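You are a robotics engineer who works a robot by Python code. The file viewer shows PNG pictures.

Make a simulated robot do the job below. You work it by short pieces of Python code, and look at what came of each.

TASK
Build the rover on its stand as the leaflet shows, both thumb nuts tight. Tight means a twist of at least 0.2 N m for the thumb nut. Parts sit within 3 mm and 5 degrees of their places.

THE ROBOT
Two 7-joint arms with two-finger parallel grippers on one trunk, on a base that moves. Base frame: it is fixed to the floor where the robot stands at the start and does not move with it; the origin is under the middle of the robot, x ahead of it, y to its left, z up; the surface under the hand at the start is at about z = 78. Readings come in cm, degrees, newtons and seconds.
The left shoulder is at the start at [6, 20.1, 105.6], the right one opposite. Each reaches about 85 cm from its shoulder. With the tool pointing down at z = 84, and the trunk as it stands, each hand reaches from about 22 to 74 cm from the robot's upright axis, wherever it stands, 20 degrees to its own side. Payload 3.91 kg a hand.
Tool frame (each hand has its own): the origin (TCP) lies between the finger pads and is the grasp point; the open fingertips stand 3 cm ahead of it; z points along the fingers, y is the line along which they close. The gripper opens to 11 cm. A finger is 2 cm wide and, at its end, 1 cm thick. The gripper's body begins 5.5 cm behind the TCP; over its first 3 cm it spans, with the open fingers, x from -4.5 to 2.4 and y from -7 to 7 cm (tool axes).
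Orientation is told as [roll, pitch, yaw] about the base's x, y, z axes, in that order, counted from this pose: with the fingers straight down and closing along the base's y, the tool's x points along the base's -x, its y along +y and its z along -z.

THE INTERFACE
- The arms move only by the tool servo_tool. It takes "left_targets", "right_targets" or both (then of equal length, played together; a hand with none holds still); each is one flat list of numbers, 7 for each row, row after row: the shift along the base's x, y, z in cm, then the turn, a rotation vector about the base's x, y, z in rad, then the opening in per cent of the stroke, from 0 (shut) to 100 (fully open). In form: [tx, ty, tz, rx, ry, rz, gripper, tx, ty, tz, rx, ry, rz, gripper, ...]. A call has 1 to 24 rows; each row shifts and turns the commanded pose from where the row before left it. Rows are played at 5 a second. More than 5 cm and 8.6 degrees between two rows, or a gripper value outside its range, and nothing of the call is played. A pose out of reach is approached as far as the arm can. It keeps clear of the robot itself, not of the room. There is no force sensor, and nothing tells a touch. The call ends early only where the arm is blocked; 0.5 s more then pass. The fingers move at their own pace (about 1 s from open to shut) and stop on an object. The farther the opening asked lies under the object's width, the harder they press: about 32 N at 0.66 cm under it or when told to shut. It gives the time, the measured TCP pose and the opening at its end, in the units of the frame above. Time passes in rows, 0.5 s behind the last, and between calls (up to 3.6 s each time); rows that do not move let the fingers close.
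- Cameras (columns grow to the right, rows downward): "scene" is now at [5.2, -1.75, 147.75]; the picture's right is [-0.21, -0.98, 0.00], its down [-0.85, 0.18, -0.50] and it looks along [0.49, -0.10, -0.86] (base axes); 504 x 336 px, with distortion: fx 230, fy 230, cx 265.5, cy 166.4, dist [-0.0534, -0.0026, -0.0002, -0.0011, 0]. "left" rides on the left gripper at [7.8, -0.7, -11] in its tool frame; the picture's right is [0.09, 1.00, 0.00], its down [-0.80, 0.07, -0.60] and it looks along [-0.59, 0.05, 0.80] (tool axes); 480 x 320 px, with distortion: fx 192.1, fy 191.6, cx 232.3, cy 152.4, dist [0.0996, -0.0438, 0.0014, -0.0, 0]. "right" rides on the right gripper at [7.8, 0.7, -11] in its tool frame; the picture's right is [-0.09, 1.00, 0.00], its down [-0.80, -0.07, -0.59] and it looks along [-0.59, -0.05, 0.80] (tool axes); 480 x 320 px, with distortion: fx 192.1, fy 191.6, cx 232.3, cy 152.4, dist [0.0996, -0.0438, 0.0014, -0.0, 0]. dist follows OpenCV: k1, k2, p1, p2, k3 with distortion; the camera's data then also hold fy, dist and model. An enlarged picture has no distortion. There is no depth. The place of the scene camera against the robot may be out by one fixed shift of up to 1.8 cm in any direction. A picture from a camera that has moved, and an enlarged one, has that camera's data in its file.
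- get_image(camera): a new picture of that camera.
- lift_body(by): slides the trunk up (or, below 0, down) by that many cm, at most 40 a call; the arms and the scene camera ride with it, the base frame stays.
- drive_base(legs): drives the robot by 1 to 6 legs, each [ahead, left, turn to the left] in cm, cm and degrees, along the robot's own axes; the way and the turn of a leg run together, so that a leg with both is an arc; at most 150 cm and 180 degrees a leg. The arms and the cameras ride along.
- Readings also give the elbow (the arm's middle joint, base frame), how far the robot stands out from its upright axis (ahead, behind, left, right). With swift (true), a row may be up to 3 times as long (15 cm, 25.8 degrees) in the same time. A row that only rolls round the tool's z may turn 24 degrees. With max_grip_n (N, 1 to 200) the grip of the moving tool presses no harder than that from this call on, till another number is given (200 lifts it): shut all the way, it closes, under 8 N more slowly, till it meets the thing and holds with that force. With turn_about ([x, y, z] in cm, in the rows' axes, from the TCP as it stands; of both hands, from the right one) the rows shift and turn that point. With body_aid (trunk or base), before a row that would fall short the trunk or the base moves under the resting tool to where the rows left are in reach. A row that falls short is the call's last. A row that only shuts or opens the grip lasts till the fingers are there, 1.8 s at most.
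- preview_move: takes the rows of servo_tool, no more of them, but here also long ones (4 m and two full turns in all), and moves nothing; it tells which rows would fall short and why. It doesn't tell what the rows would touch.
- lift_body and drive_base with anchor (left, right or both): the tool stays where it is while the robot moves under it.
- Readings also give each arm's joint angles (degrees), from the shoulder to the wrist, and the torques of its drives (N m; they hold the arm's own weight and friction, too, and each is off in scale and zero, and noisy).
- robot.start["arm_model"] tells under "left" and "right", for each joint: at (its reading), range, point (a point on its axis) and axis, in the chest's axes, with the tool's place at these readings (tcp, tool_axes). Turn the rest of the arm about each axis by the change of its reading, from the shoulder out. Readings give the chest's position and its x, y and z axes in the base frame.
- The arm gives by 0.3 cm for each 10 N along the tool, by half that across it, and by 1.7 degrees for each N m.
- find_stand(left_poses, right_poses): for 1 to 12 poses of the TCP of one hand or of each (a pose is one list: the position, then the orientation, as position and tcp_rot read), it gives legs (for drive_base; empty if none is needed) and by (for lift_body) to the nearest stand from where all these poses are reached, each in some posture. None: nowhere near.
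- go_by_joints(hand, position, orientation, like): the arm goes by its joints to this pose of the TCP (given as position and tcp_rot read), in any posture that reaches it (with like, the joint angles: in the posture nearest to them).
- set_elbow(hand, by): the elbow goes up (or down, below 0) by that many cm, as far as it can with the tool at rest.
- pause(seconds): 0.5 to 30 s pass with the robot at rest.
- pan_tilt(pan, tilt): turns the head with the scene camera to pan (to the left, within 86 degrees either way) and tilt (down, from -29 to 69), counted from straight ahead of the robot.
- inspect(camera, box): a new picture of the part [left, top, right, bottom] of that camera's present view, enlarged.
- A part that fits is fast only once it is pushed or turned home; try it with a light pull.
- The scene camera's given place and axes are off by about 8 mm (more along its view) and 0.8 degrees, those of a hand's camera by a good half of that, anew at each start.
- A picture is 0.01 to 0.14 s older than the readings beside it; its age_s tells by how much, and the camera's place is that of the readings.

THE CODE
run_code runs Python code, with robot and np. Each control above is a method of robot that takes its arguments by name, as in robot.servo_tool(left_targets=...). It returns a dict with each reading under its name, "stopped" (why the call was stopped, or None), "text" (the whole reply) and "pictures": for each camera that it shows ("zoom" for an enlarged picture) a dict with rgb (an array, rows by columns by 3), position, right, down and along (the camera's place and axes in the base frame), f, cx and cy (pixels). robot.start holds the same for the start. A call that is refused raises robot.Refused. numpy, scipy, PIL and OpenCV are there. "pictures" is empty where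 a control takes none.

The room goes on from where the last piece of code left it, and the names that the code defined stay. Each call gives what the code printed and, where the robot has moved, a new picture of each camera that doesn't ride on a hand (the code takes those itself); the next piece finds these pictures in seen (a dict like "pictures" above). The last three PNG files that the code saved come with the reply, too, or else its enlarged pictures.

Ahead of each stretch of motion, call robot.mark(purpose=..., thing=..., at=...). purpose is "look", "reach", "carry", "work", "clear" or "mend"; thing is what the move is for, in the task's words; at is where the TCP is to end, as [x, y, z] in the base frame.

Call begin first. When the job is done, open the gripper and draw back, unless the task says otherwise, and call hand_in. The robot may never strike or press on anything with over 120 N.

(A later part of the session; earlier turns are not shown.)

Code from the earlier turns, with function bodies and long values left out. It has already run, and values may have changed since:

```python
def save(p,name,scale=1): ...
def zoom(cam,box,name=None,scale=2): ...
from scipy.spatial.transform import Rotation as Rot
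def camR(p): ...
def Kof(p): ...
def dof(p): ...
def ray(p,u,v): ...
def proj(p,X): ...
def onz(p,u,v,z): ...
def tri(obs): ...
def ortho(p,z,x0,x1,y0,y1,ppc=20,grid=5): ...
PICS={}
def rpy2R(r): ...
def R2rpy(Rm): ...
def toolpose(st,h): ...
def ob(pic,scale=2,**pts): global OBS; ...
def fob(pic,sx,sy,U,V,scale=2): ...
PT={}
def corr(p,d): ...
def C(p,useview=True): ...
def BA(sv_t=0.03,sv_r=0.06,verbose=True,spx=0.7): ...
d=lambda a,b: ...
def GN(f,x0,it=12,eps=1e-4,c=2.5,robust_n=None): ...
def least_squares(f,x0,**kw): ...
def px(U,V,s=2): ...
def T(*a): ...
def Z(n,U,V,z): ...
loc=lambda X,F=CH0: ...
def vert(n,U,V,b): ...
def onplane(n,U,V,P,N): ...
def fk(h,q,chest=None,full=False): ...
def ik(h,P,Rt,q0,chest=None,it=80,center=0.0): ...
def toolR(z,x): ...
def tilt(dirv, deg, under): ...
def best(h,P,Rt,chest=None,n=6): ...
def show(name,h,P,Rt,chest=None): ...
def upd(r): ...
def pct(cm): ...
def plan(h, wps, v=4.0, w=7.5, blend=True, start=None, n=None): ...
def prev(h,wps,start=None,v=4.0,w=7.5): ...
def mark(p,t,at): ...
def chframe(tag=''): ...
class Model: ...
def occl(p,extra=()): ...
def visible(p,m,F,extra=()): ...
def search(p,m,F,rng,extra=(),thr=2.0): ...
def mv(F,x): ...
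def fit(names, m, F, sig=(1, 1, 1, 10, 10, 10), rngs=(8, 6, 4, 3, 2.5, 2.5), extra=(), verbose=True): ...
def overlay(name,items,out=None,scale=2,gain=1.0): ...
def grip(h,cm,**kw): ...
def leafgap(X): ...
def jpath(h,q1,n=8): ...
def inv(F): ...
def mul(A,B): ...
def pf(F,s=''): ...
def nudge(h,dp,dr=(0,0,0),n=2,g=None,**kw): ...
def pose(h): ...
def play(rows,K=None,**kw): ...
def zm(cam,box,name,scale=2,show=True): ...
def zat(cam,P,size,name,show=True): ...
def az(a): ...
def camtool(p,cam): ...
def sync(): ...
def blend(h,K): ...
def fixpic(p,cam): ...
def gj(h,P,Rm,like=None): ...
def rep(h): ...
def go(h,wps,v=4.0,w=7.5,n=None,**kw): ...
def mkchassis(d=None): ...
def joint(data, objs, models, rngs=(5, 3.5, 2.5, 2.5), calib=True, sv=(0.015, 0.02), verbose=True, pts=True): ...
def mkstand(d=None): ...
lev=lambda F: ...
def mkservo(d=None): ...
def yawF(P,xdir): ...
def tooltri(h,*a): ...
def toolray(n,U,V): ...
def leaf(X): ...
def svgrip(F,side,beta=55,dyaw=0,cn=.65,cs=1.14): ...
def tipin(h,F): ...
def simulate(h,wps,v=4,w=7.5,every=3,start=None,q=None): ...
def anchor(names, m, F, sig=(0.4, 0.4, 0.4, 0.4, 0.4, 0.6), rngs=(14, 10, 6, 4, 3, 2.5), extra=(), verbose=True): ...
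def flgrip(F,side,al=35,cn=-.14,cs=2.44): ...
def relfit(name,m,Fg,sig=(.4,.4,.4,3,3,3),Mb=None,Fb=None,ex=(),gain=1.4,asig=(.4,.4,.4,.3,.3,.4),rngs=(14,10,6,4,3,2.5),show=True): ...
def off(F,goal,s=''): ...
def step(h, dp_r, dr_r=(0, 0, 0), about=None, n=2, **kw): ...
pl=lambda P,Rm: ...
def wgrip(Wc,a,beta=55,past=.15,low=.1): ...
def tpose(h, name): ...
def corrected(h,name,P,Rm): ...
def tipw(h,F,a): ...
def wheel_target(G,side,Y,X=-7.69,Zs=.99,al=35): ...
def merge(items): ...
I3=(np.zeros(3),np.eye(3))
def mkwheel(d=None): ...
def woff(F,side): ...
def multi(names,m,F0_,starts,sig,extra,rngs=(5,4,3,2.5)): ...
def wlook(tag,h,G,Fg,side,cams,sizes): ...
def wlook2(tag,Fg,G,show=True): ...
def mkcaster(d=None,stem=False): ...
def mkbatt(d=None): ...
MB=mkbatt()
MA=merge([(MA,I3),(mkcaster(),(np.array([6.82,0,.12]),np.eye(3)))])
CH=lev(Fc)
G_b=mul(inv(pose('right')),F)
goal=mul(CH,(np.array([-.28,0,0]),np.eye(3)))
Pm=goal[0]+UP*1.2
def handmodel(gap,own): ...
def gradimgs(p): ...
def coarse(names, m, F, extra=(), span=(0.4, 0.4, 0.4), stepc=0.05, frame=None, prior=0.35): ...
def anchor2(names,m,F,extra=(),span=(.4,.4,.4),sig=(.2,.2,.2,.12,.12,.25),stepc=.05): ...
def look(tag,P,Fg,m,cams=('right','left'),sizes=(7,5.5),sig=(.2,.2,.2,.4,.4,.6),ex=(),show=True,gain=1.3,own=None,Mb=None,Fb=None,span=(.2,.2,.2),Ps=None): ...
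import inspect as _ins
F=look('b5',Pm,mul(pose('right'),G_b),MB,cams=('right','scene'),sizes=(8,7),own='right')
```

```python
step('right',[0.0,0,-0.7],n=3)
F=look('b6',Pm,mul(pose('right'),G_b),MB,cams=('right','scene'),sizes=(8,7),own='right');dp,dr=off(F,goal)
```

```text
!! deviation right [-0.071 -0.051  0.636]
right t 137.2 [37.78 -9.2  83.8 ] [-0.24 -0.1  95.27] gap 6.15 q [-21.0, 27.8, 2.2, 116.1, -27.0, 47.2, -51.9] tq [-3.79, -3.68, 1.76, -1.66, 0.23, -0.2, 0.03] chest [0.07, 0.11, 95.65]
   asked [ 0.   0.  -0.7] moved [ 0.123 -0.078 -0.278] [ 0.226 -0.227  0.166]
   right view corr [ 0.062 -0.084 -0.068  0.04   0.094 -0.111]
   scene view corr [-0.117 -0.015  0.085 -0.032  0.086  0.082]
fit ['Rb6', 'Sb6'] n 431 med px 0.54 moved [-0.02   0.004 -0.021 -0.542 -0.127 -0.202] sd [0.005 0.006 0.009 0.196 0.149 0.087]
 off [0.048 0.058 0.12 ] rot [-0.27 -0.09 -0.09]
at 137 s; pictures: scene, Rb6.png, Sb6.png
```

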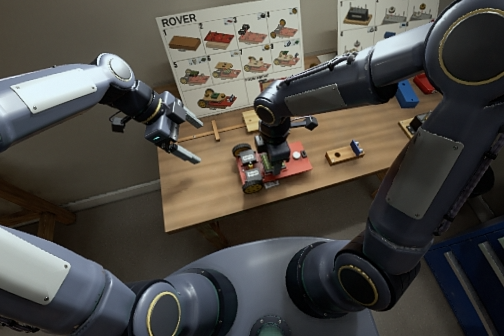

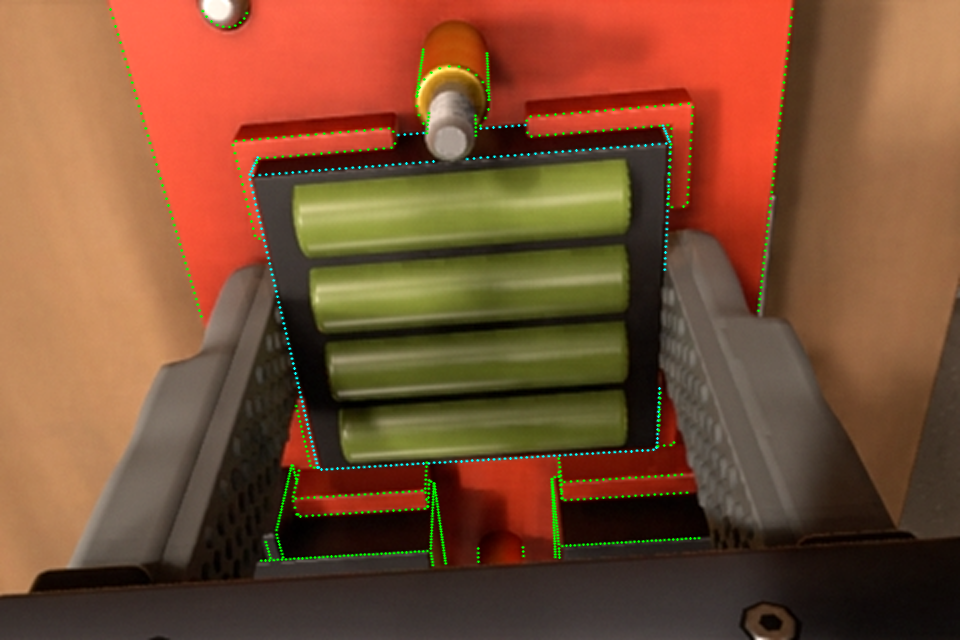

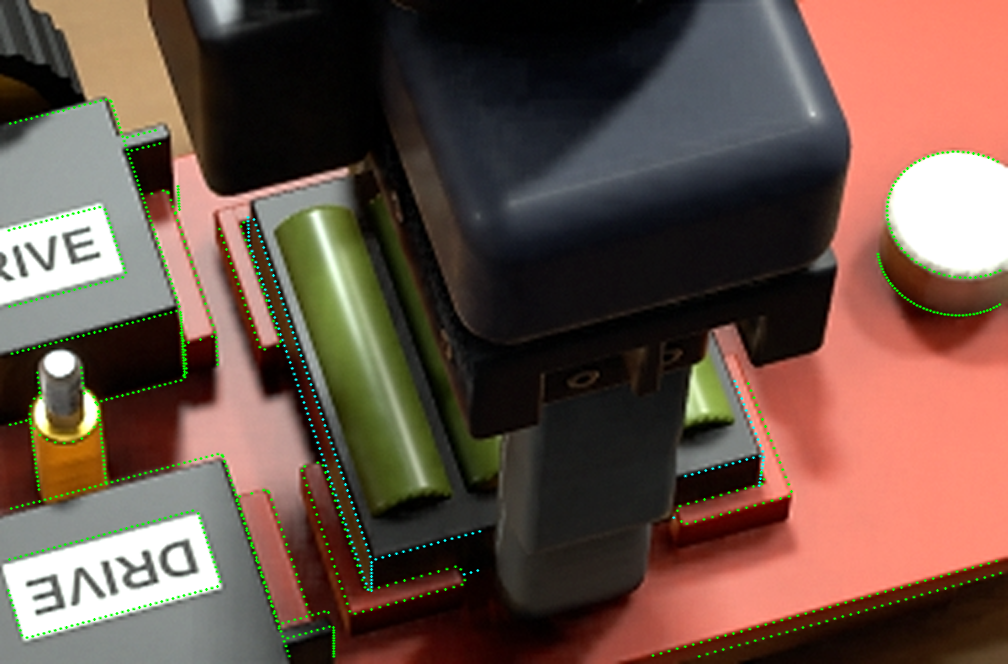

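```python
mark('work','battery',[37.8,-9.2,83.7])
step('right',[0.0,0,-0.3],n=2)
F=look('b7',Pm,mul(pose('right'),G_b),MB,cams=('right','scene'),sizes=(8,7),own='right',show=False);dp,dr=off(F,goal)
```

```text
!! deviation right [-0.005  0.088  0.504]
right t 137.8 [37.79 -9.19 83.79] [-0.19 -0.13 95.27] gap 6.15 q [-20.9, 28.0, 2.3, 115.9, -26.9, 47.2, -52.0] tq [-1.59, -1.46, 0.8, -1.17, 0.09, -1.12, -0.08] chest [0.02, 0.04, 95.51]
   asked [ 0.   0.  -0.3] moved [-0.004  0.011 -0.006] [-0.048  0.033  0.001]
   right view corr [ 0.066 -0.079 -0.059  0.071  0.121 -0.134]
   scene view corr [-0.098 -0.008  0.073 -0.03   0.069  0.051]
fit ['Rb7', 'Sb7'] n 434 med px 0.49 moved [-0.019  0.001 -0.021 -0.752 -0.253 -0.051] sd [0.004 0.006 0.008 0.188 0.147 0.082]
 off [0.04  0.053 0.105] rot [-0.54 -0.21  0.1 ]
at 138 s; pictures: scene, 604_zoom.png, 606_zoom.png
```

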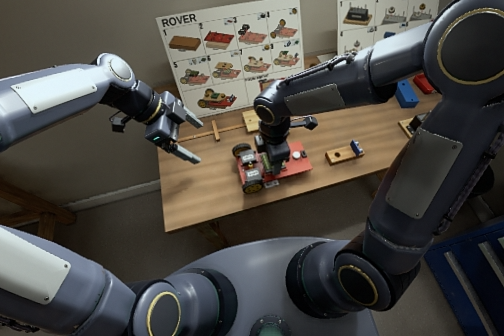

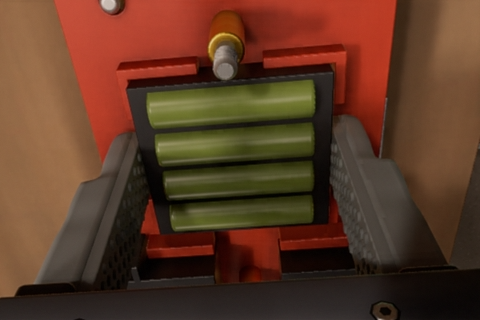

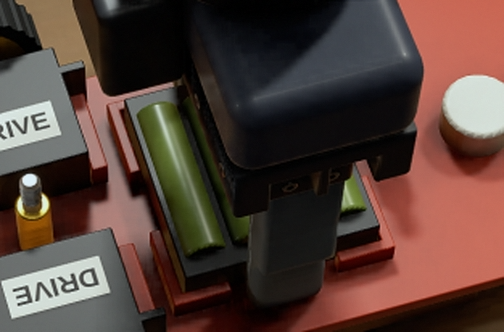

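```python
Rd=rpy2R([0,0,95.3])
show('deck hover','right',np.array([55.9,-10.7,86]),Rd)
show('deck grip','right',np.array([55.9,-10.7,81.5]),Rd)
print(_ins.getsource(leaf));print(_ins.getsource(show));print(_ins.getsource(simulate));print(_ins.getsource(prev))
print(leaf(np.array([[62.0,-10.2,78.4],[63,-10,87]])))
zat('scene',np.array([56,-11,79.7]),10,'Sd0')
zat('left',np.array([56,-11,79.7]),10,'Ld0')
```

```text
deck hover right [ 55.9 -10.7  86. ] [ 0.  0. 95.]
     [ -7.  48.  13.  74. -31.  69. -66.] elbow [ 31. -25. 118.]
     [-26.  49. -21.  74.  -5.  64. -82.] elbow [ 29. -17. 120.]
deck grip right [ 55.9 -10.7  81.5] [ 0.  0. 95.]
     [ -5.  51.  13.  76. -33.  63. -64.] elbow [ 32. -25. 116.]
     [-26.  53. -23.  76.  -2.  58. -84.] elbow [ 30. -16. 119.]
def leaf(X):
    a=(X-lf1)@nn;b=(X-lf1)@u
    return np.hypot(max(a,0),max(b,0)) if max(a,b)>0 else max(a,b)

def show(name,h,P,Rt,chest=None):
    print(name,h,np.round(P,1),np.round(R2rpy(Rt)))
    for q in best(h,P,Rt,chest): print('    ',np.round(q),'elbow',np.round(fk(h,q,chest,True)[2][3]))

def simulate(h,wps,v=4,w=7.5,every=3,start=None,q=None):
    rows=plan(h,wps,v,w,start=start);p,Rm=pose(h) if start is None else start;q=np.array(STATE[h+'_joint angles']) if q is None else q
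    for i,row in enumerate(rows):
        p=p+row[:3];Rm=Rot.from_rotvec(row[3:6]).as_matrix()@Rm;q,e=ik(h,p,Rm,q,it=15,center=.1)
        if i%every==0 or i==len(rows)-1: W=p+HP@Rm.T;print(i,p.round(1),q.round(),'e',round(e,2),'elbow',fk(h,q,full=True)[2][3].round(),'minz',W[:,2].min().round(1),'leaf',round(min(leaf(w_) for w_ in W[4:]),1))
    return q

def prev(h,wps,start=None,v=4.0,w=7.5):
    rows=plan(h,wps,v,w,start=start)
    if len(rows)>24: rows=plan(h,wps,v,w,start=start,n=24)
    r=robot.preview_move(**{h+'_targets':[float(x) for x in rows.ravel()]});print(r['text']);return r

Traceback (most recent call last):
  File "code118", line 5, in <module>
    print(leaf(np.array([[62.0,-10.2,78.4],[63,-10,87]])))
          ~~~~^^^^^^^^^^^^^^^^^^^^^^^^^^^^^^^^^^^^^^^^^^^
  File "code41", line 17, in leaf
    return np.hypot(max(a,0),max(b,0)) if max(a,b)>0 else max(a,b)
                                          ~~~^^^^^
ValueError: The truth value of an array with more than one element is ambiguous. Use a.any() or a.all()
at 138 s; pictures: none, as the robot has not moved
```

```python
print(leaf(np.array([62.0,-10.2,78.4])),leaf(np.array([63,-10,87])))
zat('scene',np.array([56,-11,79.7]),10,'Sd0')
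zat('left',np.array([56,-11,79.7]),10,'Ld0')
print({k:v for k,v in PT.items() if k.startswith('dk')})
print([k for k in PICS])
```

```text
0.8021967290588652 4.249937297865693
{'dk_FL': array([ 57.798, -17.716,  79.835]), 'dk_FR': array([ 55.411, -17.932,  79.844]), 'dk_ML': array([ 60.469, -14.459,  79.845]), 'dk_MR': array([ 52.105, -15.247,  79.835]), 'dk_RR': array([51.059, -4.513, 79.818]), 'dk_hF': array([ 56.444, -16.27 ,  79.836]), 'dk_hR': array([55.414, -5.802, 79.839])}
['L1', 'R1', 'R2', 'S1', 'S2', 'S3', 'S4', 'S5', 'Lf1', 'Lf2', 'L2', 'R3', 'R4', 'R5', 'L3', 'S6', 'S7', 'S8', 'R6', 'S9', 'L4', 'S10', 'L5', 'L6', 'S11', 'L7', 'L8', 'L9', 'R7', 'R8', 'L10', 'S12', 'S13', 'S14', 'L11', 'L12', 'S15', 'L13', 'S16', 'L14', 'S17', 'S18', 'S19', 'L15', 'L16', 'R9', 'R10', 'S20', 'R11', 'S21', 'R12', 'R13', 'R14', 'R15', 'R16', 'R17', 'L17', 'S22', 'S23', 'L18', 'R18', 'R19', 'R20', 'R21', 'R22', 'R23', 'L19', 'S24', 'R25', 'L25', 'S25', 'R26', 'L26', 'S26', 'R27', 'L27', 'S27', 'R28', 'L28', 'S28', 'R29', 'L29', 'S29', 'R30', 'L30', 'S30', 'R31', 'L31', 'R32', 'R33', 'R34', 'R35', 'L35', 'S35', 'R36', 'L36', 'R37', 'L37', 'R38', 'L38', 'R39', 'L39', 'S39', 'R40', 'R41', 'R42', 'R43', 'L43', 'S43', 'L44', 'S44', 'L45', 'S45', 'L46', 'S46', 'L47', 'S47', 'L48', 'S48', 'L49', 'S49', 'R49', 'L50', 'L51', 'L52', 'R52', 'S52', 'L53', 'L54', 'L55', 'L56', 'L57', 'R57', 'S57', 'L58', 'R58', 'L59', 'R59', 'L60', 'R60', 'R61', 'L62', 'R62', 'R63', 'R64', 'S64', 'L65', 'S65', 'R66', 'R67', 'S67', 'L67', 'R68', 'L68', 'S68', 'R69', 'L69', 'R70', 'L70', 'R71', 'L71', 'S72', 'R73', 'S73', 'R74', 'R75', 'S75', 'R76', 'L76', 'S76', 'R77', 'S77', 'Rb3', 'Sb3', 'Rb4', 'Sb4', 'Rb5', 'Sb5', 'Rb6', 'Sb6', 'Rb7', 'Sb7', 'Sd0', 'Ld0']
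at 138 s; pictures: Sd0.png, Ld0.png
```

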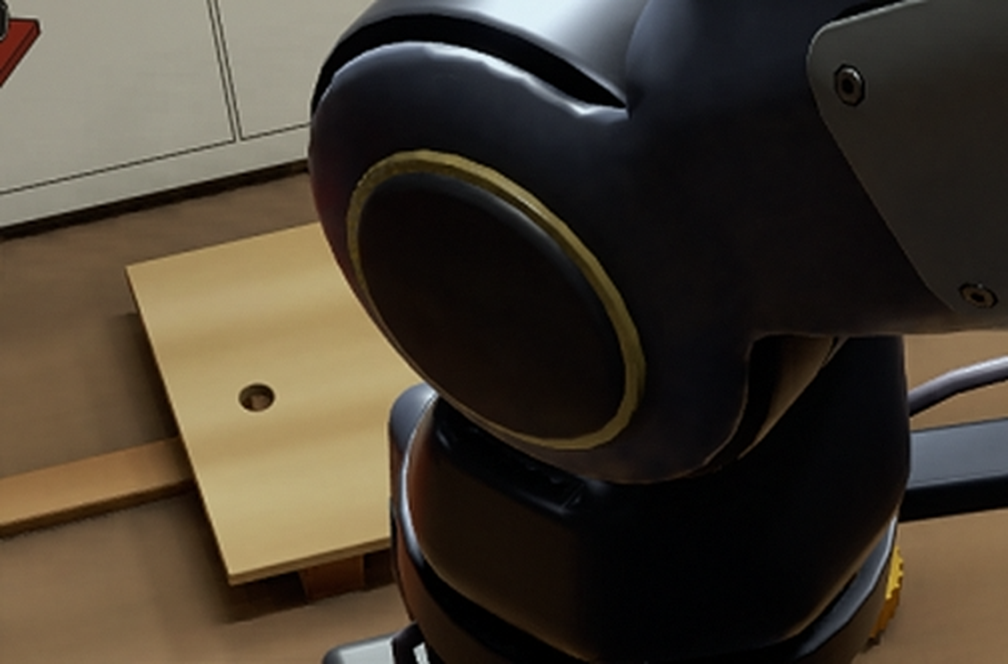

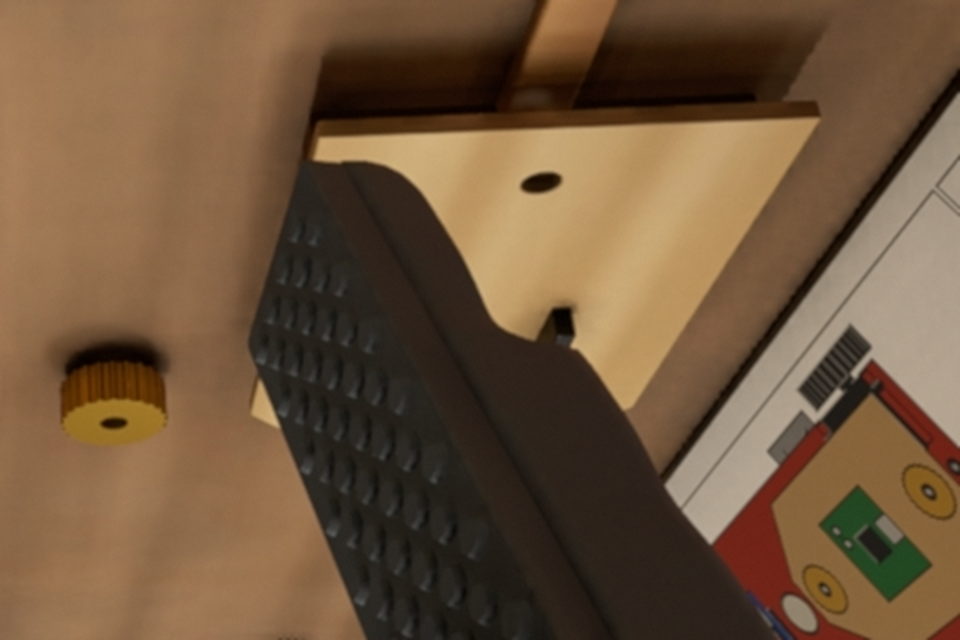

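```python
mark('clear','battery',[37.8,-9.2,89])
play({'right':np.array([np.r_[0,0,.35,0,0,0,0],np.r_[0,0,.3,0,0,0,0]])});grip('right',7.4);sync()
p,Rr=pose('right')
go('right',[(p+[0,0,2.0],Rr,7.4)],n=2)
F=look('b8',Pm,goal,MB,cams=('right','scene'),sizes=(8,7));dp,dr=off(F,goal)
mark('reach','deck',[55.9,-10.7,86])
p,Rr=pose('right')
go('right',[(p+[0.5,0,3],Rr,8),([43,-9.6,90.5],Rd,9),([52,-10.4,89.5],Rd,10),([55.8,-10.7,86.2],Rd,10)])
zat('right',np.array([56,-11,79.7]),11,'Rd1')
```

```text
right t 139.3 [37.81 -9.12 83.83] [-0.18 -0.33 95.35] gap 7.42 q [-20.8, 27.9, 2.4, 116.0, -26.8, 47.0, -52.1] tq [-4.46, -5.69, 2.81, -2.87, 0.22, 0.05, 0.07] chest [0.33, 0.02, 95.62]
right t 140.1 [37.85 -9.21 85.65] [-0.33 -0.54 95.34] gap 7.43 q [-21.0, 25.5, 3.3, 115.1, -25.5, 50.4, -53.0] tq [-4.3, -6.88, 3.0, -4.62, 0.04, 0.1, -0.06] chest [0.32, 0.02, 95.62]
   err [-0.038  0.097  0.179] [-0.224  0.136  0.015]
   right view corr [ 0.089 -0.08   0.134  0.027  0.092 -0.098]
   scene view corr [-0.086 -0.039  0.082 -0.029  0.052  0.021]
fit ['Rb8', 'Sb8'] n 490 med px 0.66 moved [-0.001  0.005 -0.023 -0.619 -0.689 -0.176] sd [0.004 0.005 0.008 0.177 0.155 0.079]
 off [0.039 0.005 0.097] rot [-0.62 -0.69 -0.18]
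right t 142.3 [ 55.53 -10.85  86.13] [ 0.29  0.04 95.46] gap 10.03 q [-12.5, 45.9, 3.0, 75.3, -23.6, 66.3, -69.7] tq [-7.08, -11.48, 3.18, -4.93, -0.03, -0.02, 0.01] chest [0.18, -0.02, 95.51]
   err [0.27  0.154 0.069] [ 0.07  -0.282 -0.163]
at 142 s; pictures: scene, Rb8.png, Sb8.png, Rd1.png
```

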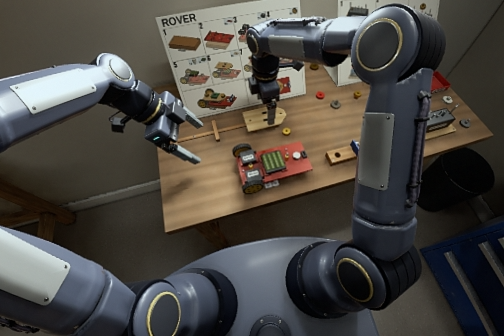

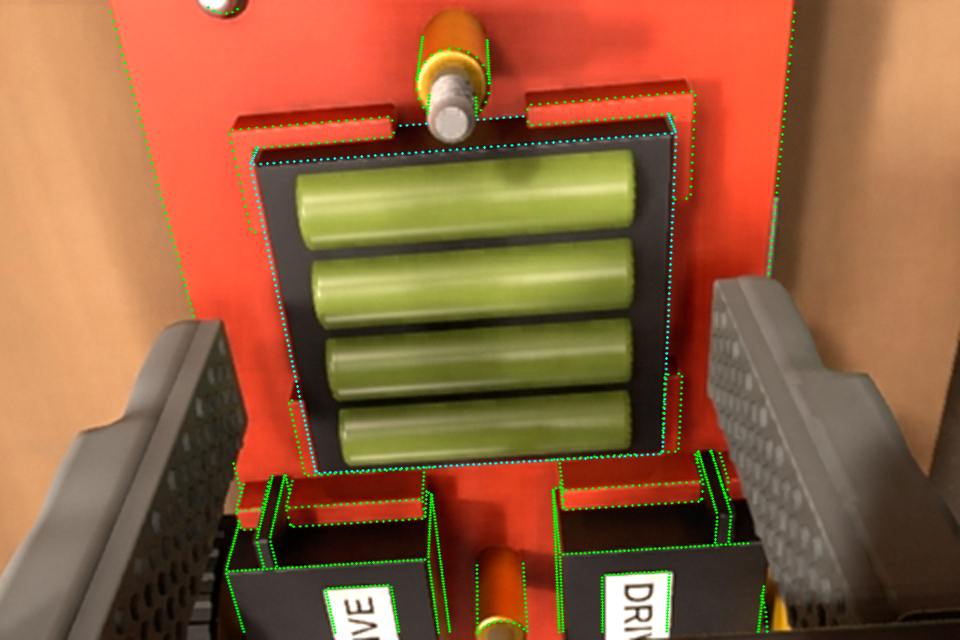

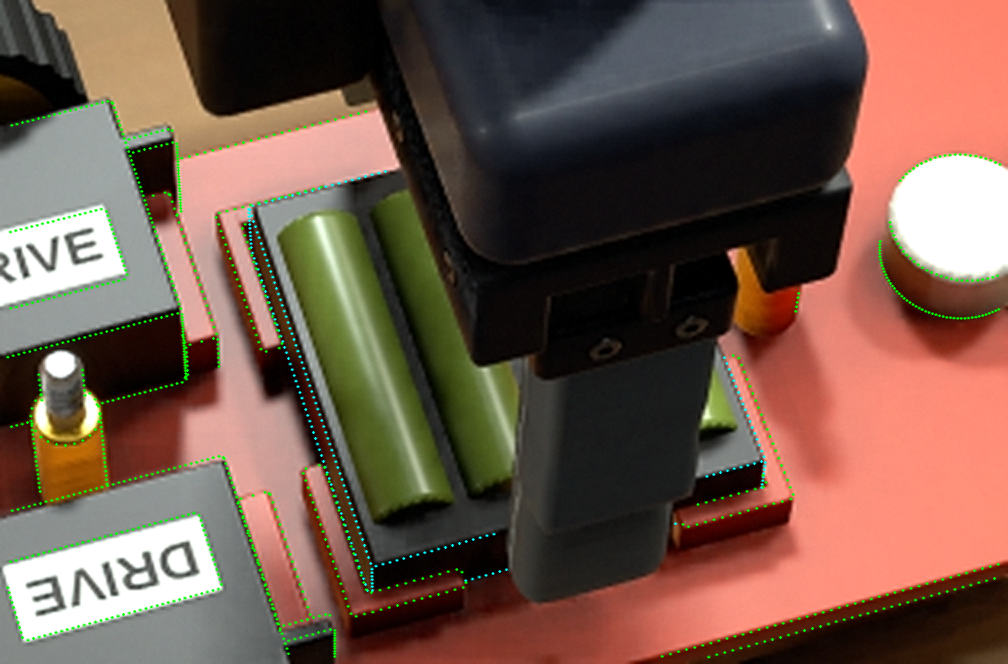

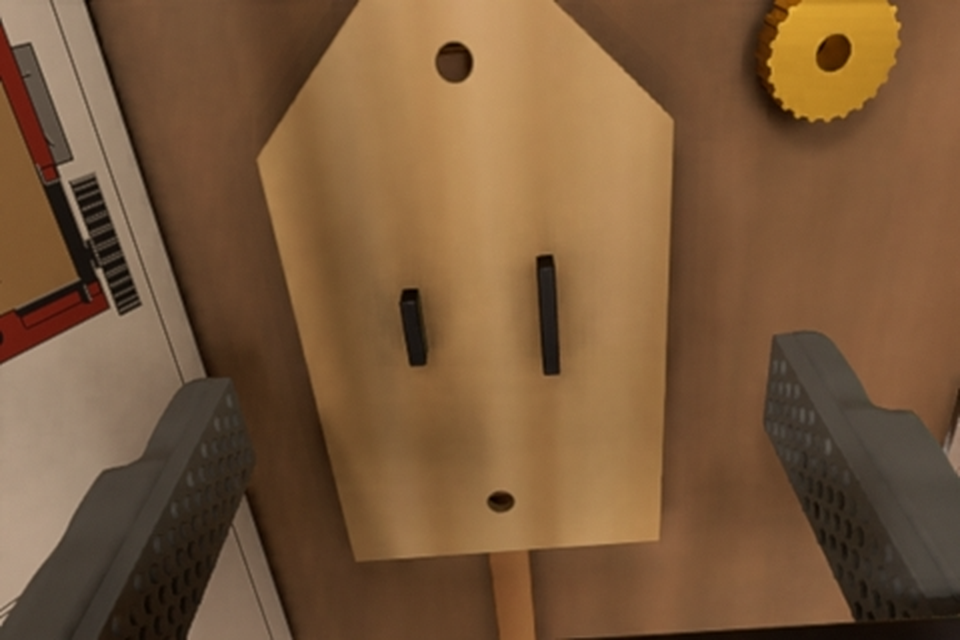

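```python
FBat=(CH[1].T@(F[0]-CH[0]),I3);print(FBat)
MA=merge([(MA,(np.zeros(3),I3)),(MB,(np.array([-.26,0,0.09]),I3))])
zat('right',np.array([56,-12.5,79.7]),9.5,'Rd2')
zat('scene',np.array([56,-11,79.7]),8.5,'Sd2')
zat('left',np.array([56,-11,79.7]),9,'Ld2')
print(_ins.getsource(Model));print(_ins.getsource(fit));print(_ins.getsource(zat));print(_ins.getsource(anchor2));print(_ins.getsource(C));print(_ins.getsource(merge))
```

```text
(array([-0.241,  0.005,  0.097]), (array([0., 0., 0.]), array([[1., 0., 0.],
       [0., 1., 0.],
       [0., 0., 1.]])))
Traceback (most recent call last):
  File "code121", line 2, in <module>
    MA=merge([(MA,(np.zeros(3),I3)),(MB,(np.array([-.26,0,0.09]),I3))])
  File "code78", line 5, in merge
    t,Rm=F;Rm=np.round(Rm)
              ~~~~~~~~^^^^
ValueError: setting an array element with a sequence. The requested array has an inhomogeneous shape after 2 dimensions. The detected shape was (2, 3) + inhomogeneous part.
at 142 s; pictures: none, as the robot has not moved
```

```python
E3=np.eye(3)
MA=merge([(MA,I3),(MB,(np.array([-.26,0,0.09]),E3))])
zat('right',np.array([56,-12.5,79.7]),9.5,'Rd2')
zat('scene',np.array([56,-11,79.7]),8.5,'Sd2')
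zat('left',np.array([56,-11,79.7]),9,'Ld2')
print([k for k in dir(Model) if not k.startswith('__')])
```

```text
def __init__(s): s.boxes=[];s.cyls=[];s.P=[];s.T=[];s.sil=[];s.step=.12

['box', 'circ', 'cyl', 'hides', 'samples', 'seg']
at 142 s; pictures: Rd2.png, Sd2.png, Ld2.png
```

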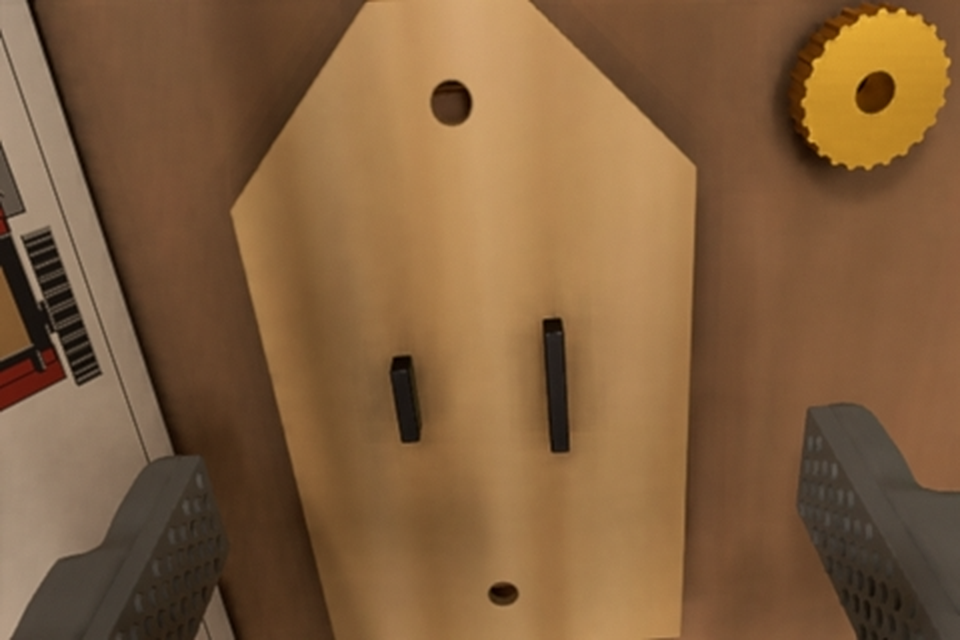

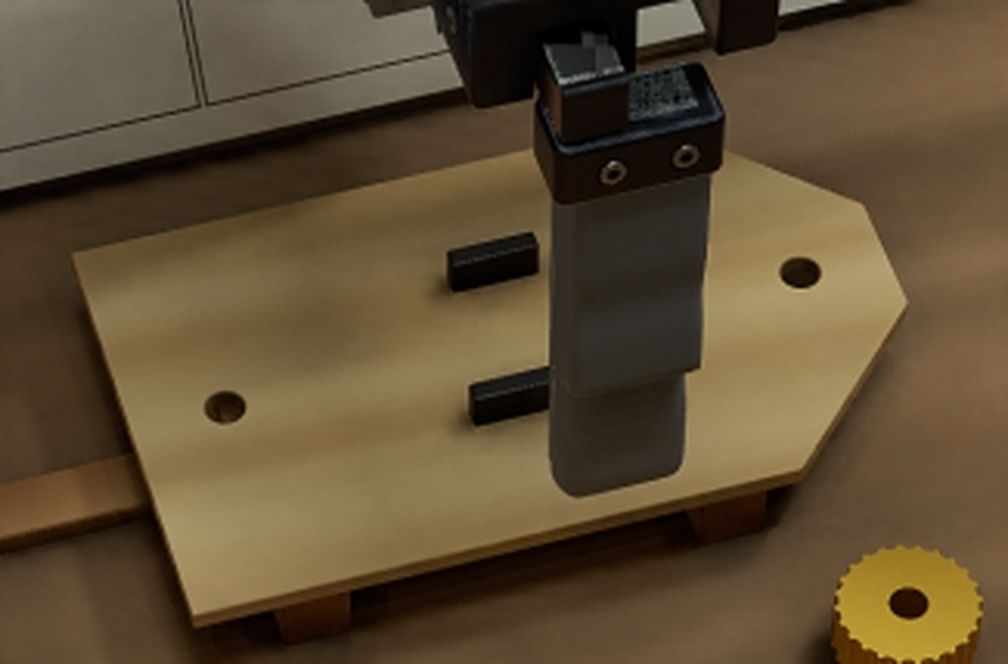

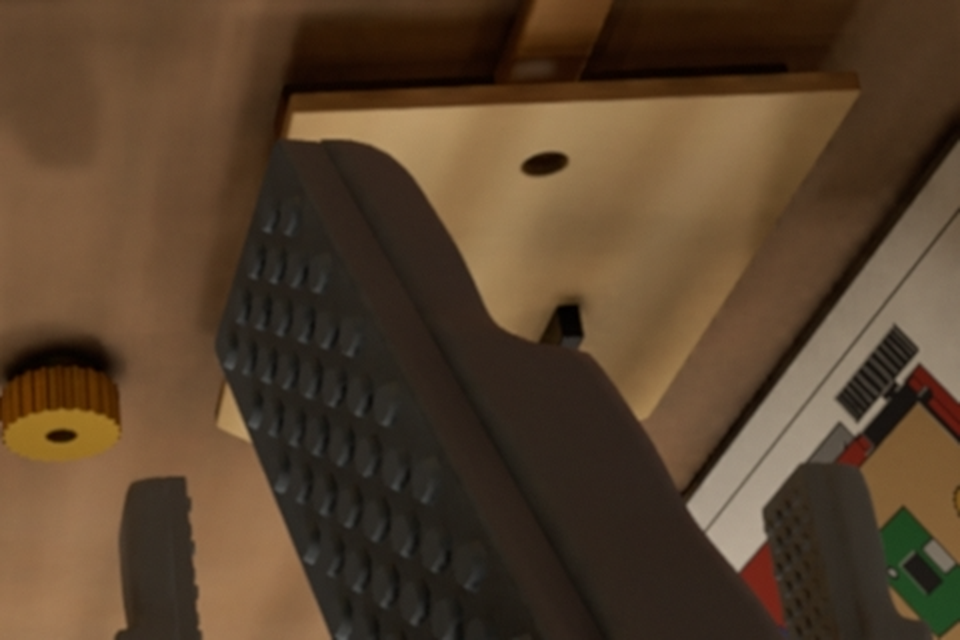

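```python
hF=T(('Rd2',451.5,102.5),('Sd2',800,272));hR=T(('Rd2',503,593.5),('Sd2',225,406.5),('Ld2',545,163))
RR=T(('Rd1',660,540),('Sd2',193,616),('Ld2',288,113));RL=T(('Rd1',356,560),('Sd2',73,253),('Ld2',859,91))
MR=T(('Rd2',696,166),('Sd2',803,470))
print(hF,hR,np.linalg.norm(hF-hR),RR,RL,MR)
for z in (79.5,79.6,79.7,79.8):
    a,b=Z('Rd2',451.5,102.5,z),Z('Rd2',503,593.5,z);print(z,a,b,np.linalg.norm(a-b),np.linalg.norm(Z('Rd1',660,540,z)-Z('Rd1',356,560,z)))
```

```text
Traceback (most recent call last):
  File "code123", line 4, in <module>
    print(hF,hR,np.linalg.norm(hF-hR),RR,RL,MR)
                               ~~^~~
TypeError: unsupported operand type(s) for -: 'tuple' and 'tuple'
at 142 s; pictures: none, as the robot has not moved
```

```python
print(hF,hR,RR,RL,MR,sep='\n')
print(np.linalg.norm(hF[0]-hR[0]))
for z in (79.5,79.6,79.7,79.8):
    a,b=Z('Rd2',451.5,102.5,z),Z('Rd2',503,593.5,z);print(z,a,b,np.linalg.norm(a-b),np.linalg.norm(Z('Rd1',660,540,z)-Z('Rd1',356,560,z)))
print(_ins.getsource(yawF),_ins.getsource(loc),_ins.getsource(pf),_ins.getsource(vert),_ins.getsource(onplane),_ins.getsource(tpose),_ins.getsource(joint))
```

```text
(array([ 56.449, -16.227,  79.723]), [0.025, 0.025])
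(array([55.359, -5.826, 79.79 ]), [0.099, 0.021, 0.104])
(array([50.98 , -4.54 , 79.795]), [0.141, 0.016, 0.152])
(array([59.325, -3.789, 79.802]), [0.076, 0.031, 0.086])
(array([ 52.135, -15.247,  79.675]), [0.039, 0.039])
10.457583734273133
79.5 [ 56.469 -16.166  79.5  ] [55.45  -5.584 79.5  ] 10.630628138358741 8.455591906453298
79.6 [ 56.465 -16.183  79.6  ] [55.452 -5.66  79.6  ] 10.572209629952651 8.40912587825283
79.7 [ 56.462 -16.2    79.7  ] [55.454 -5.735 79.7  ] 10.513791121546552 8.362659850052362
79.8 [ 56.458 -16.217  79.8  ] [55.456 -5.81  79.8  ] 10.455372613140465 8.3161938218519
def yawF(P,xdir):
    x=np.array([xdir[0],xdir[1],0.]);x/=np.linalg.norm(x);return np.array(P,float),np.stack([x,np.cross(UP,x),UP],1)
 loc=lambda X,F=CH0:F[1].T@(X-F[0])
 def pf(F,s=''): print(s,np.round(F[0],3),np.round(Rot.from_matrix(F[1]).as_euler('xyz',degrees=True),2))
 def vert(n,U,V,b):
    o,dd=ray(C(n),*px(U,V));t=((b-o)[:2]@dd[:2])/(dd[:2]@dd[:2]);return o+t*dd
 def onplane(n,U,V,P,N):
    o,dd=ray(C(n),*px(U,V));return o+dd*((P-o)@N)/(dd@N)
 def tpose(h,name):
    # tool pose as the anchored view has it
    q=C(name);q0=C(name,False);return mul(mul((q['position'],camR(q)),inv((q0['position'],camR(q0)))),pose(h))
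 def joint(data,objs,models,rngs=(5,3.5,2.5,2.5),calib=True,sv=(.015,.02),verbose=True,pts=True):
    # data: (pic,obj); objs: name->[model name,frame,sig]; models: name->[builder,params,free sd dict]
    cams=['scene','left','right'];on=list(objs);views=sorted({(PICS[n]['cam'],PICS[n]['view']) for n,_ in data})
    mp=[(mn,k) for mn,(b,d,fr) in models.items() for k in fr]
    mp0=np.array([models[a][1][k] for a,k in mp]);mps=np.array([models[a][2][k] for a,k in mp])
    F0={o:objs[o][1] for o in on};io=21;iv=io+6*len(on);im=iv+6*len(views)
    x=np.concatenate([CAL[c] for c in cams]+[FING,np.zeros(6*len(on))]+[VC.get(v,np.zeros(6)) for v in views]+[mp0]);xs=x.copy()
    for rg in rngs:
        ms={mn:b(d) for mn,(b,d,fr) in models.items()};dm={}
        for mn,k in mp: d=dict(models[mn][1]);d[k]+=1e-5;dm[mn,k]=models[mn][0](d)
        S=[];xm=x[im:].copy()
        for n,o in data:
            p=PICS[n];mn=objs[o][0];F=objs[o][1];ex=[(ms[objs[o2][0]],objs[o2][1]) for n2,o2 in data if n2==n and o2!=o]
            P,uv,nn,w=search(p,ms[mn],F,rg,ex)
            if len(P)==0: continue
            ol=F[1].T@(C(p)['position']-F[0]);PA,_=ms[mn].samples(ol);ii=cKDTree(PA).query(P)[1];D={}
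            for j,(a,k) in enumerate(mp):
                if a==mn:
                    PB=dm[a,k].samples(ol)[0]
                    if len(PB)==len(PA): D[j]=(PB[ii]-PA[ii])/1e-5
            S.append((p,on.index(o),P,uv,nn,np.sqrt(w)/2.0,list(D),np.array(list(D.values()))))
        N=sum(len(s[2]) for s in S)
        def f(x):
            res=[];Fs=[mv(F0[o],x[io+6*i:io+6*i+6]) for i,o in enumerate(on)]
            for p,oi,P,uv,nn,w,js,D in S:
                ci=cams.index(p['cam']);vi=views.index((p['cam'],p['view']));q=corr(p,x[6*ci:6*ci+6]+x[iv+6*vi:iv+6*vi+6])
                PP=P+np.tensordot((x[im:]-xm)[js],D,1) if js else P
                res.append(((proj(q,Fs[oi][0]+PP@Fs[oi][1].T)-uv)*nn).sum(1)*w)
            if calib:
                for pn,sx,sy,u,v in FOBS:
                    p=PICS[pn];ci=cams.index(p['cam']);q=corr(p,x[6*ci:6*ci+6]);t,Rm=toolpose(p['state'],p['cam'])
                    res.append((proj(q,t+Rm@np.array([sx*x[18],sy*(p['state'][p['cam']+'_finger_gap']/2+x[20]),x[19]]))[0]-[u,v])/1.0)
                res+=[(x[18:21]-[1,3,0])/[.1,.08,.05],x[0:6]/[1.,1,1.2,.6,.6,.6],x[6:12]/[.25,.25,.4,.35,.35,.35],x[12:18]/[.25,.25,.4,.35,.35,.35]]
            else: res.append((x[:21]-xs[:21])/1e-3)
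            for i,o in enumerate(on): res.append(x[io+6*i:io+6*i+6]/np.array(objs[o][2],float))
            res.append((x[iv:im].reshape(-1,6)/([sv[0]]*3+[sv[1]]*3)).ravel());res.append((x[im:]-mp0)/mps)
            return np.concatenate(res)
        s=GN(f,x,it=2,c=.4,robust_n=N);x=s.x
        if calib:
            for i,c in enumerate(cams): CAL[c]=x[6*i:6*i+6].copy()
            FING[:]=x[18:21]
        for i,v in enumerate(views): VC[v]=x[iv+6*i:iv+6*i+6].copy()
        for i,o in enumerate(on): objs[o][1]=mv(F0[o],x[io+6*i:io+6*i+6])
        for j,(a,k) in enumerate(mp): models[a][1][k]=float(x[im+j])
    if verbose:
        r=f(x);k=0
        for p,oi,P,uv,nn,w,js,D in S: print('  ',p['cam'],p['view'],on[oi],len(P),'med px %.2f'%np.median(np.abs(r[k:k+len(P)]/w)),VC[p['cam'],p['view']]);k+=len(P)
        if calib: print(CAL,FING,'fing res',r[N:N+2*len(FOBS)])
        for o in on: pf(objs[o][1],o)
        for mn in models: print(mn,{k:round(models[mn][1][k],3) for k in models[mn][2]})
at 142 s; pictures: none, as the robot has not moved
```

```python
zd=79.71
a,b=Z('Rd2',451.5,102.5,zd),Z('Rd2',503,593.5,zd)
FD=yawF((a+b)/2,a-b);pf(FD)
for nm,(n,U,V) in dict(RR=('Rd1',660,540),RL=('Rd1',356,560),MR=('Rd2',696,166),ML=('Rd2',231,211),FL=('Rd2',368,2),sFR=('Sd2',907,301),sFL=('Sd2',863,205),sMR=('Sd2',803,470),sRR=('Sd2',193,616),sRL=('Sd2',73,253),hl=('Rd2',430.5,102.5),hr=('Rd2',472.5,102.5)).items(): print(nm,loc(Z(n,U,V,zd),FD))
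# headers: bottom front corners in Rd2
for nm,(n,U,V) in dict(s1=('Rd2',393,356),s2=('Rd2',411,355),l1=('Rd2',543,319),l2=('Rd2',561,318),ss1=('Sd2',451,292),ss2=('Sd2',539,273),sl1=('Sd2',474,425)).items(): print(nm,loc(Z(n,U,V,zd),FD))
b0=Z('Sd2',451,292,zd);print('h',vert('Sd2',449,263,b0)-b0)
for nm,(n,U,V) in dict(s1=('Rd2',401,442),s2=('Rd2',419,441),l1=('Rd2',551,452),l2=('Rd2',569,451),s3=('Rd2',391,371),l3=('Rd2',563,332)).items(): print(nm,loc(Z(n,U,V,zd+.8),FD))
b0=Z('Sd2',193,616,zd);print('t',vert('Sd2',194,629,b0)-b0)
b0=Z('Ld2',859,91,zd);print('t',vert('Ld2',857,73,b0)-b0)
for U,V in((284,643),(351,629),(700,545),(765,530)): print('bar',loc(Z('Sd2',U,V,77.9),FD))
```

```text
[ 55.958 -10.972  79.71 ] [  0.    0.  -84.5]
RR [-6.963 -4.212  0.   ]
RL [-6.916  4.146  0.   ]
MR [ 3.863 -4.189  0.   ]
ML [3.831 4.183 0.   ]
FL [6.832 1.171 0.   ]
sFR [ 6.881 -1.201 -0.   ]
sFL [6.881 1.143 0.   ]
sMR [ 3.909 -4.265  0.   ]
sRR [-6.88 -4.26  0.  ]
sRL [-6.845  4.131  0.   ]
hl [5.285 0.356 0.   ]
hr [ 5.223 -0.356  0.   ]
s1 [0.82  1.682 0.   ]
s2 [0.809 1.323 0.   ]
l1 [ 1.313 -1.329  0.   ]
l2 [ 1.302 -1.678  0.   ]
ss1 [-0.714  1.323  0.   ]
ss2 [0.894 1.294 0.   ]
sl1 [-1.192 -1.678  0.   ]
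h [0.005 0.026 0.735]
s1 [-0.673  1.68   0.8  ]
s2 [-0.683  1.317  0.8  ]
l1 [-1.169 -1.31   0.8  ]
l2 [-1.179 -1.674  0.8  ]
s3 [0.853 1.648 0.8  ]
l3 [ 1.338 -1.67   0.8  ]
t [ 0.     0.006 -0.351]
t [ 0.027  0.017 -0.326]
bar [-5.279 -3.88  -1.81 ]
bar [-4.093 -3.925 -1.81 ]
bar [ 2.238 -3.931 -1.81 ]
bar [ 3.43  -3.946 -1.81 ]
at 142 s; pictures: none, as the robot has not moved
```

```python
def deck(d):
    m=Model();L,W,t,xm,wn=d['L'],d['W'],d['t'],d['xm'],d['wn']
    pts=[(-L,-W),(xm,-W),(L,-wn),(L,wn),(xm,W),(-L,W)]
    for i in range(6):
        a,b=pts[i],pts[(i+1)%6]
        for z in (0,-t): m.seg([a[0],a[1],z],[b[0],b[1],z])
    m.box([-L+.01,-W+.01,-t+.01],[xm,W-.01,-.005],edges=None)
    for k in range(10):
        x0=xm+(L-xm)*k/10;x1=xm+(L-xm)*(k+1)/10;w=W+(wn-W)*(k+1)/10
        m.box([x0,-w+.01,-t+.01],[x1-(.01 if k==9 else 0),w-.01,-.005],edges=None)
    for s in(1,-1): m.circ([s*d['hx'],0,0],d['hr'])
    m.box([d['x0']-d['ll'],-d['hy']-d['hw'],0],[d['x0']+d['ll'],-d['hy']+d['hw'],d['hh']])
    m.box([d['x0']-d['ls'],d['hy']-d['hw'],0],[d['x0']+d['ls'],d['hy']+d['hw'],d['hh']])
    return m
pd_=dict(L=6.9,W=4.2,t=.35,xm=3.9,wn=1.2,hx=5.255,hr=.36,x0=0.05,ll=1.27,ls=.77,hy=1.5,hw=.18,hh=.75)
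objs={'d':['deck',FD,(.2,.2,.2,.2,.2,.5)]}
mods={'deck':[deck,pd_,dict(L=.05,W=.03,t=.05,xm=.05,wn=.05,hx=.005,hr=.03,x0=.05,ll=.05,ls=.05,hy=.05,hw=.03,hh=.1)]}
joint([('Rd1','d'),('Rd2','d'),('Sd2','d'),('Ld2','d')],objs,mods,calib=False,sv=(.08,.08))
FD=objs['d'][1];MD=deck(pd_)
for n in('Rd2','Sd2','Ld2'): overlay(n,[(MD,FD)],gain=1.3)
```

```text
right 86 d 551 med px 0.19 [ 0.069 -0.016 -0.003  0.021  0.011  0.003]
   right 86 d 496 med px 0.18 [ 0.069 -0.016 -0.003  0.021  0.011  0.003]
   scene 86 d 656 med px 0.24 [ 0.001 -0.004 -0.054 -0.014 -0.002  0.003]
   left 86 d 290 med px 0.23 [ 0.104 -0.046  0.002  0.037  0.076 -0.005]
d [ 55.888 -10.987  79.741] [  0.09  -0.02 -84.44]
deck {'L': 6.902, 'W': 4.188, 't': 0.356, 'xm': 3.869, 'wn': 1.156, 'hx': 5.254, 'hr': 0.344, 'x0': 0.061, 'll': 1.278, 'ls': 0.777, 'hy': 1.493, 'hw': 0.18, 'hh': 0.687}
at 142 s; pictures: Rd2.png, Sd2.png, Ld2.png
```

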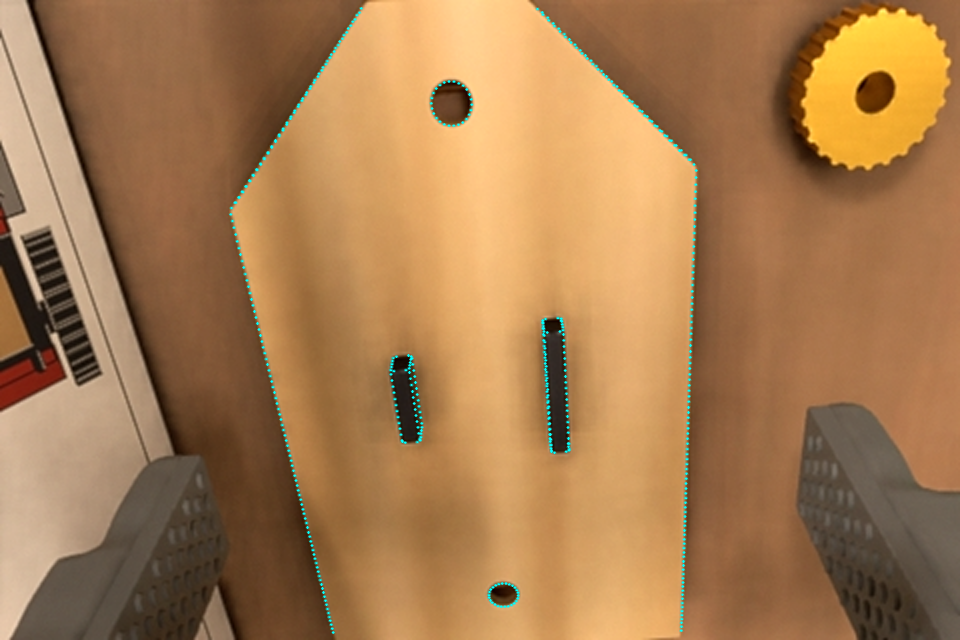

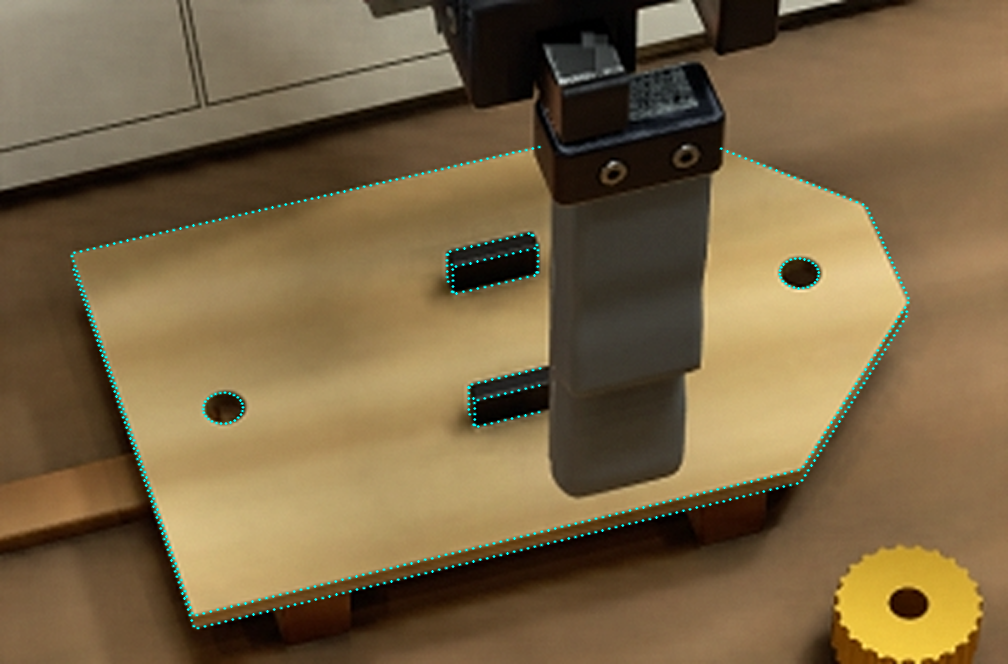

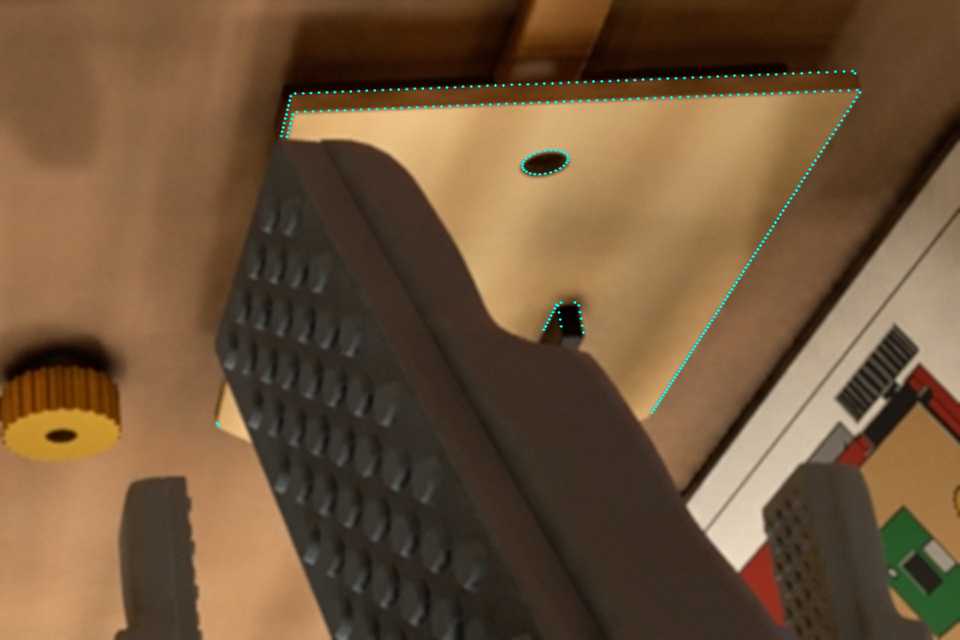

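```python
for lo,hi in MA.boxes: print(lo.round(2),hi.round(2))
for c in MA.cyls: print(c)
Tp=tpose('right','Rd2');print(mul(inv(FD),Tp))
```

```text
[-10.    -5.    -0.44] [10.  5.  0.]
[-9.24  1.32  0.  ] [-8.75  3.92  0.9 ]
[-9.24  4.39  0.  ] [-8.75  4.89  0.9 ]
[-4.62  1.32  0.  ] [-4.15  3.92  0.9 ]
[-4.62  4.39  0.  ] [-4.15  4.89  0.9 ]
[-3.57  1.01  0.  ] [-3.25  3.48  0.69]
[-3.57  3.18  0.  ] [-1.88  3.48  0.69]
[2.69 1.01 0.  ] [3.   3.48 0.69]
[1.34 3.18 0.  ] [3.   3.48 0.69]
[-9.24 -3.92  0.  ] [-8.75 -1.32  0.9 ]
[-9.24 -4.89  0.  ] [-8.75 -4.39  0.9 ]
[-4.62 -3.92  0.  ] [-4.15 -1.32  0.9 ]
[-4.62 -4.89  0.  ] [-4.15 -4.39  0.9 ]
[-3.57 -3.48  0.  ] [-3.25 -1.01  0.69]
[-3.57 -3.48  0.  ] [-1.88 -3.18  0.69]
[ 2.69 -3.48  0.  ] [ 3.   -1.01  0.69]
[ 1.34 -3.48  0.  ] [ 3.   -3.18  0.69]
[ 8.54 -1.07  0.  ] [9.72 1.07 1.  ]
[-8.65  1.23  0.05] [-4.67  5.    2.01]
[-4.67  4.03  0.05] [-3.96  4.27  2.01]
[-9.36  4.03  0.05] [-8.65  4.27  2.01]
[-8.73 -4.94  0.05] [-4.75 -1.17  2.  ]
[-4.75 -4.21  0.05] [-4.04 -3.97  2.  ]
[-9.45 -4.21  0.05] [-8.73 -3.97  2.  ]
[-3.16 -3.12  0.09] [2.64 3.12 1.27]
(array([-6.704,  0.   ,  0.   ]), 0.48312310086508453, np.float64(0.0), np.float64(2.1584684542697095), 2)
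(array([-6.704,  0.   ,  0.   ]), 0.3018326778830105, np.float64(2.6), np.float64(3.4), 2)
(array([-6.704,  0.   ,  0.   ]), 0.3018326778830105, np.float64(2.2), np.float64(3.55), 2)
(array([3.808, 0.   , 0.   ]), 0.48312310086508453, np.float64(0.0), np.float64(2.1584684542697095), 2)
(array([3.808, 0.   , 0.   ]), 0.3018326778830105, np.float64(2.6), np.float64(3.4), 2)
(array([3.808, 0.   , 0.   ]), 0.3018326778830105, np.float64(2.2), np.float64(3.55), 2)
(array([-7.652,  0.   ,  1.026]), 0.5700408653668614, np.float64(4.995720606483599), np.float64(5.305749529155417), 1)
(array([-7.652,  0.   ,  1.026]), 0.29224734748971126, np.float64(5.305749529155417), np.float64(5.921484987443006), 1)
(array([-7.735,  0.   ,  1.024]), 0.5700408653668614, np.float64(-5.247340083240487), np.float64(-4.937311160568669), 1)
(array([-7.735,  0.   ,  1.024]), 0.29224734748971126, np.float64(-5.863075541528076), np.float64(-5.247340083240487), 1)
(array([-7.66,  0.  ,  1.02]), 2.85, np.float64(5.3), np.float64(6.5), 1)
(array([-7.73,  0.  ,  1.02]), 2.85, np.float64(-6.45), np.float64(-5.25), 1)
(array([6.82, 0.  , 0.  ]), 1.1238221625617468, np.float64(0.12), np.float64(1.0365222977512552), 2)
(array([-2.39,  0.  ,  0.94]), 0.68, np.float64(-2.6), np.float64(2.6), 1)
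(array([-0.97,  0.  ,  0.94]), 0.68, np.float64(-2.6), np.float64(2.6), 1)
(array([0.45, 0.  , 0.94]), 0.68, np.float64(-2.6), np.float64(2.6), 1)
(array([1.87, 0.  , 0.94]), 0.68, np.float64(-2.6), np.float64(2.6), 1)
(array([-0.152, -0.406,  6.381]), array([[ 1.   , -0.002,  0.001],
       [-0.002, -1.   , -0.007],
       [ 0.001,  0.007, -1.   ]]))
at 142 s; pictures: none, as the robot has not moved
```

```python
Rg=FD[1]@np.diag([1,-1,-1.]);Pg=FD[0]+FD[1]@np.array([-.9,0,1.55])
d0=Tp[0]-pose('right')[0];print(d0)
mark('reach','deck',Pg)
go('right',[(Pg-d0+[0,0,2.3],Rg,9.7),(Pg-d0+[0,0,.1],Rg,9.6)],v=2.0)
def rel_tool(h,tag,m,Fo,P,size):
    n=h[0].upper()+tag;zat(h,P,size,n,show=False);anchor2([n],m,Fo);overlay(n,[(m,Fo)],gain=1.3)
    G=mul(inv(Fo),tpose(h,n));print('tool in part frame',G[0].round(3),np.degrees(Rot.from_matrix(G[1]@np.diag([1,-1,-1.])).as_rotvec()).round(2));return G
G=rel_tool('right','d3',MD,FD,FD[0]+FD[1]@np.array([1.,0,0]),10)
```

```text
[-0.071 -0.02  -0.01 ]
right t 144.4 [56.08 -9.85 81.49] [-0.37 -0.08 95.41] gap 9.64 q [-12.0, 50.5, 2.4, 76.4, -24.9, 59.9, -68.1] tq [-7.34, -11.92, 2.93, -4.92, -0.04, 0.05, -0.03] chest [0.2, -0.02, 95.51]
   err [-0.21  -0.224 -0.086] [-0.132  0.262  0.144]
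tool in part frame [-1.001  0.152  1.713] [ 0.24  0.15 -0.09]
at 144 s; pictures: scene, Rd3.png
```

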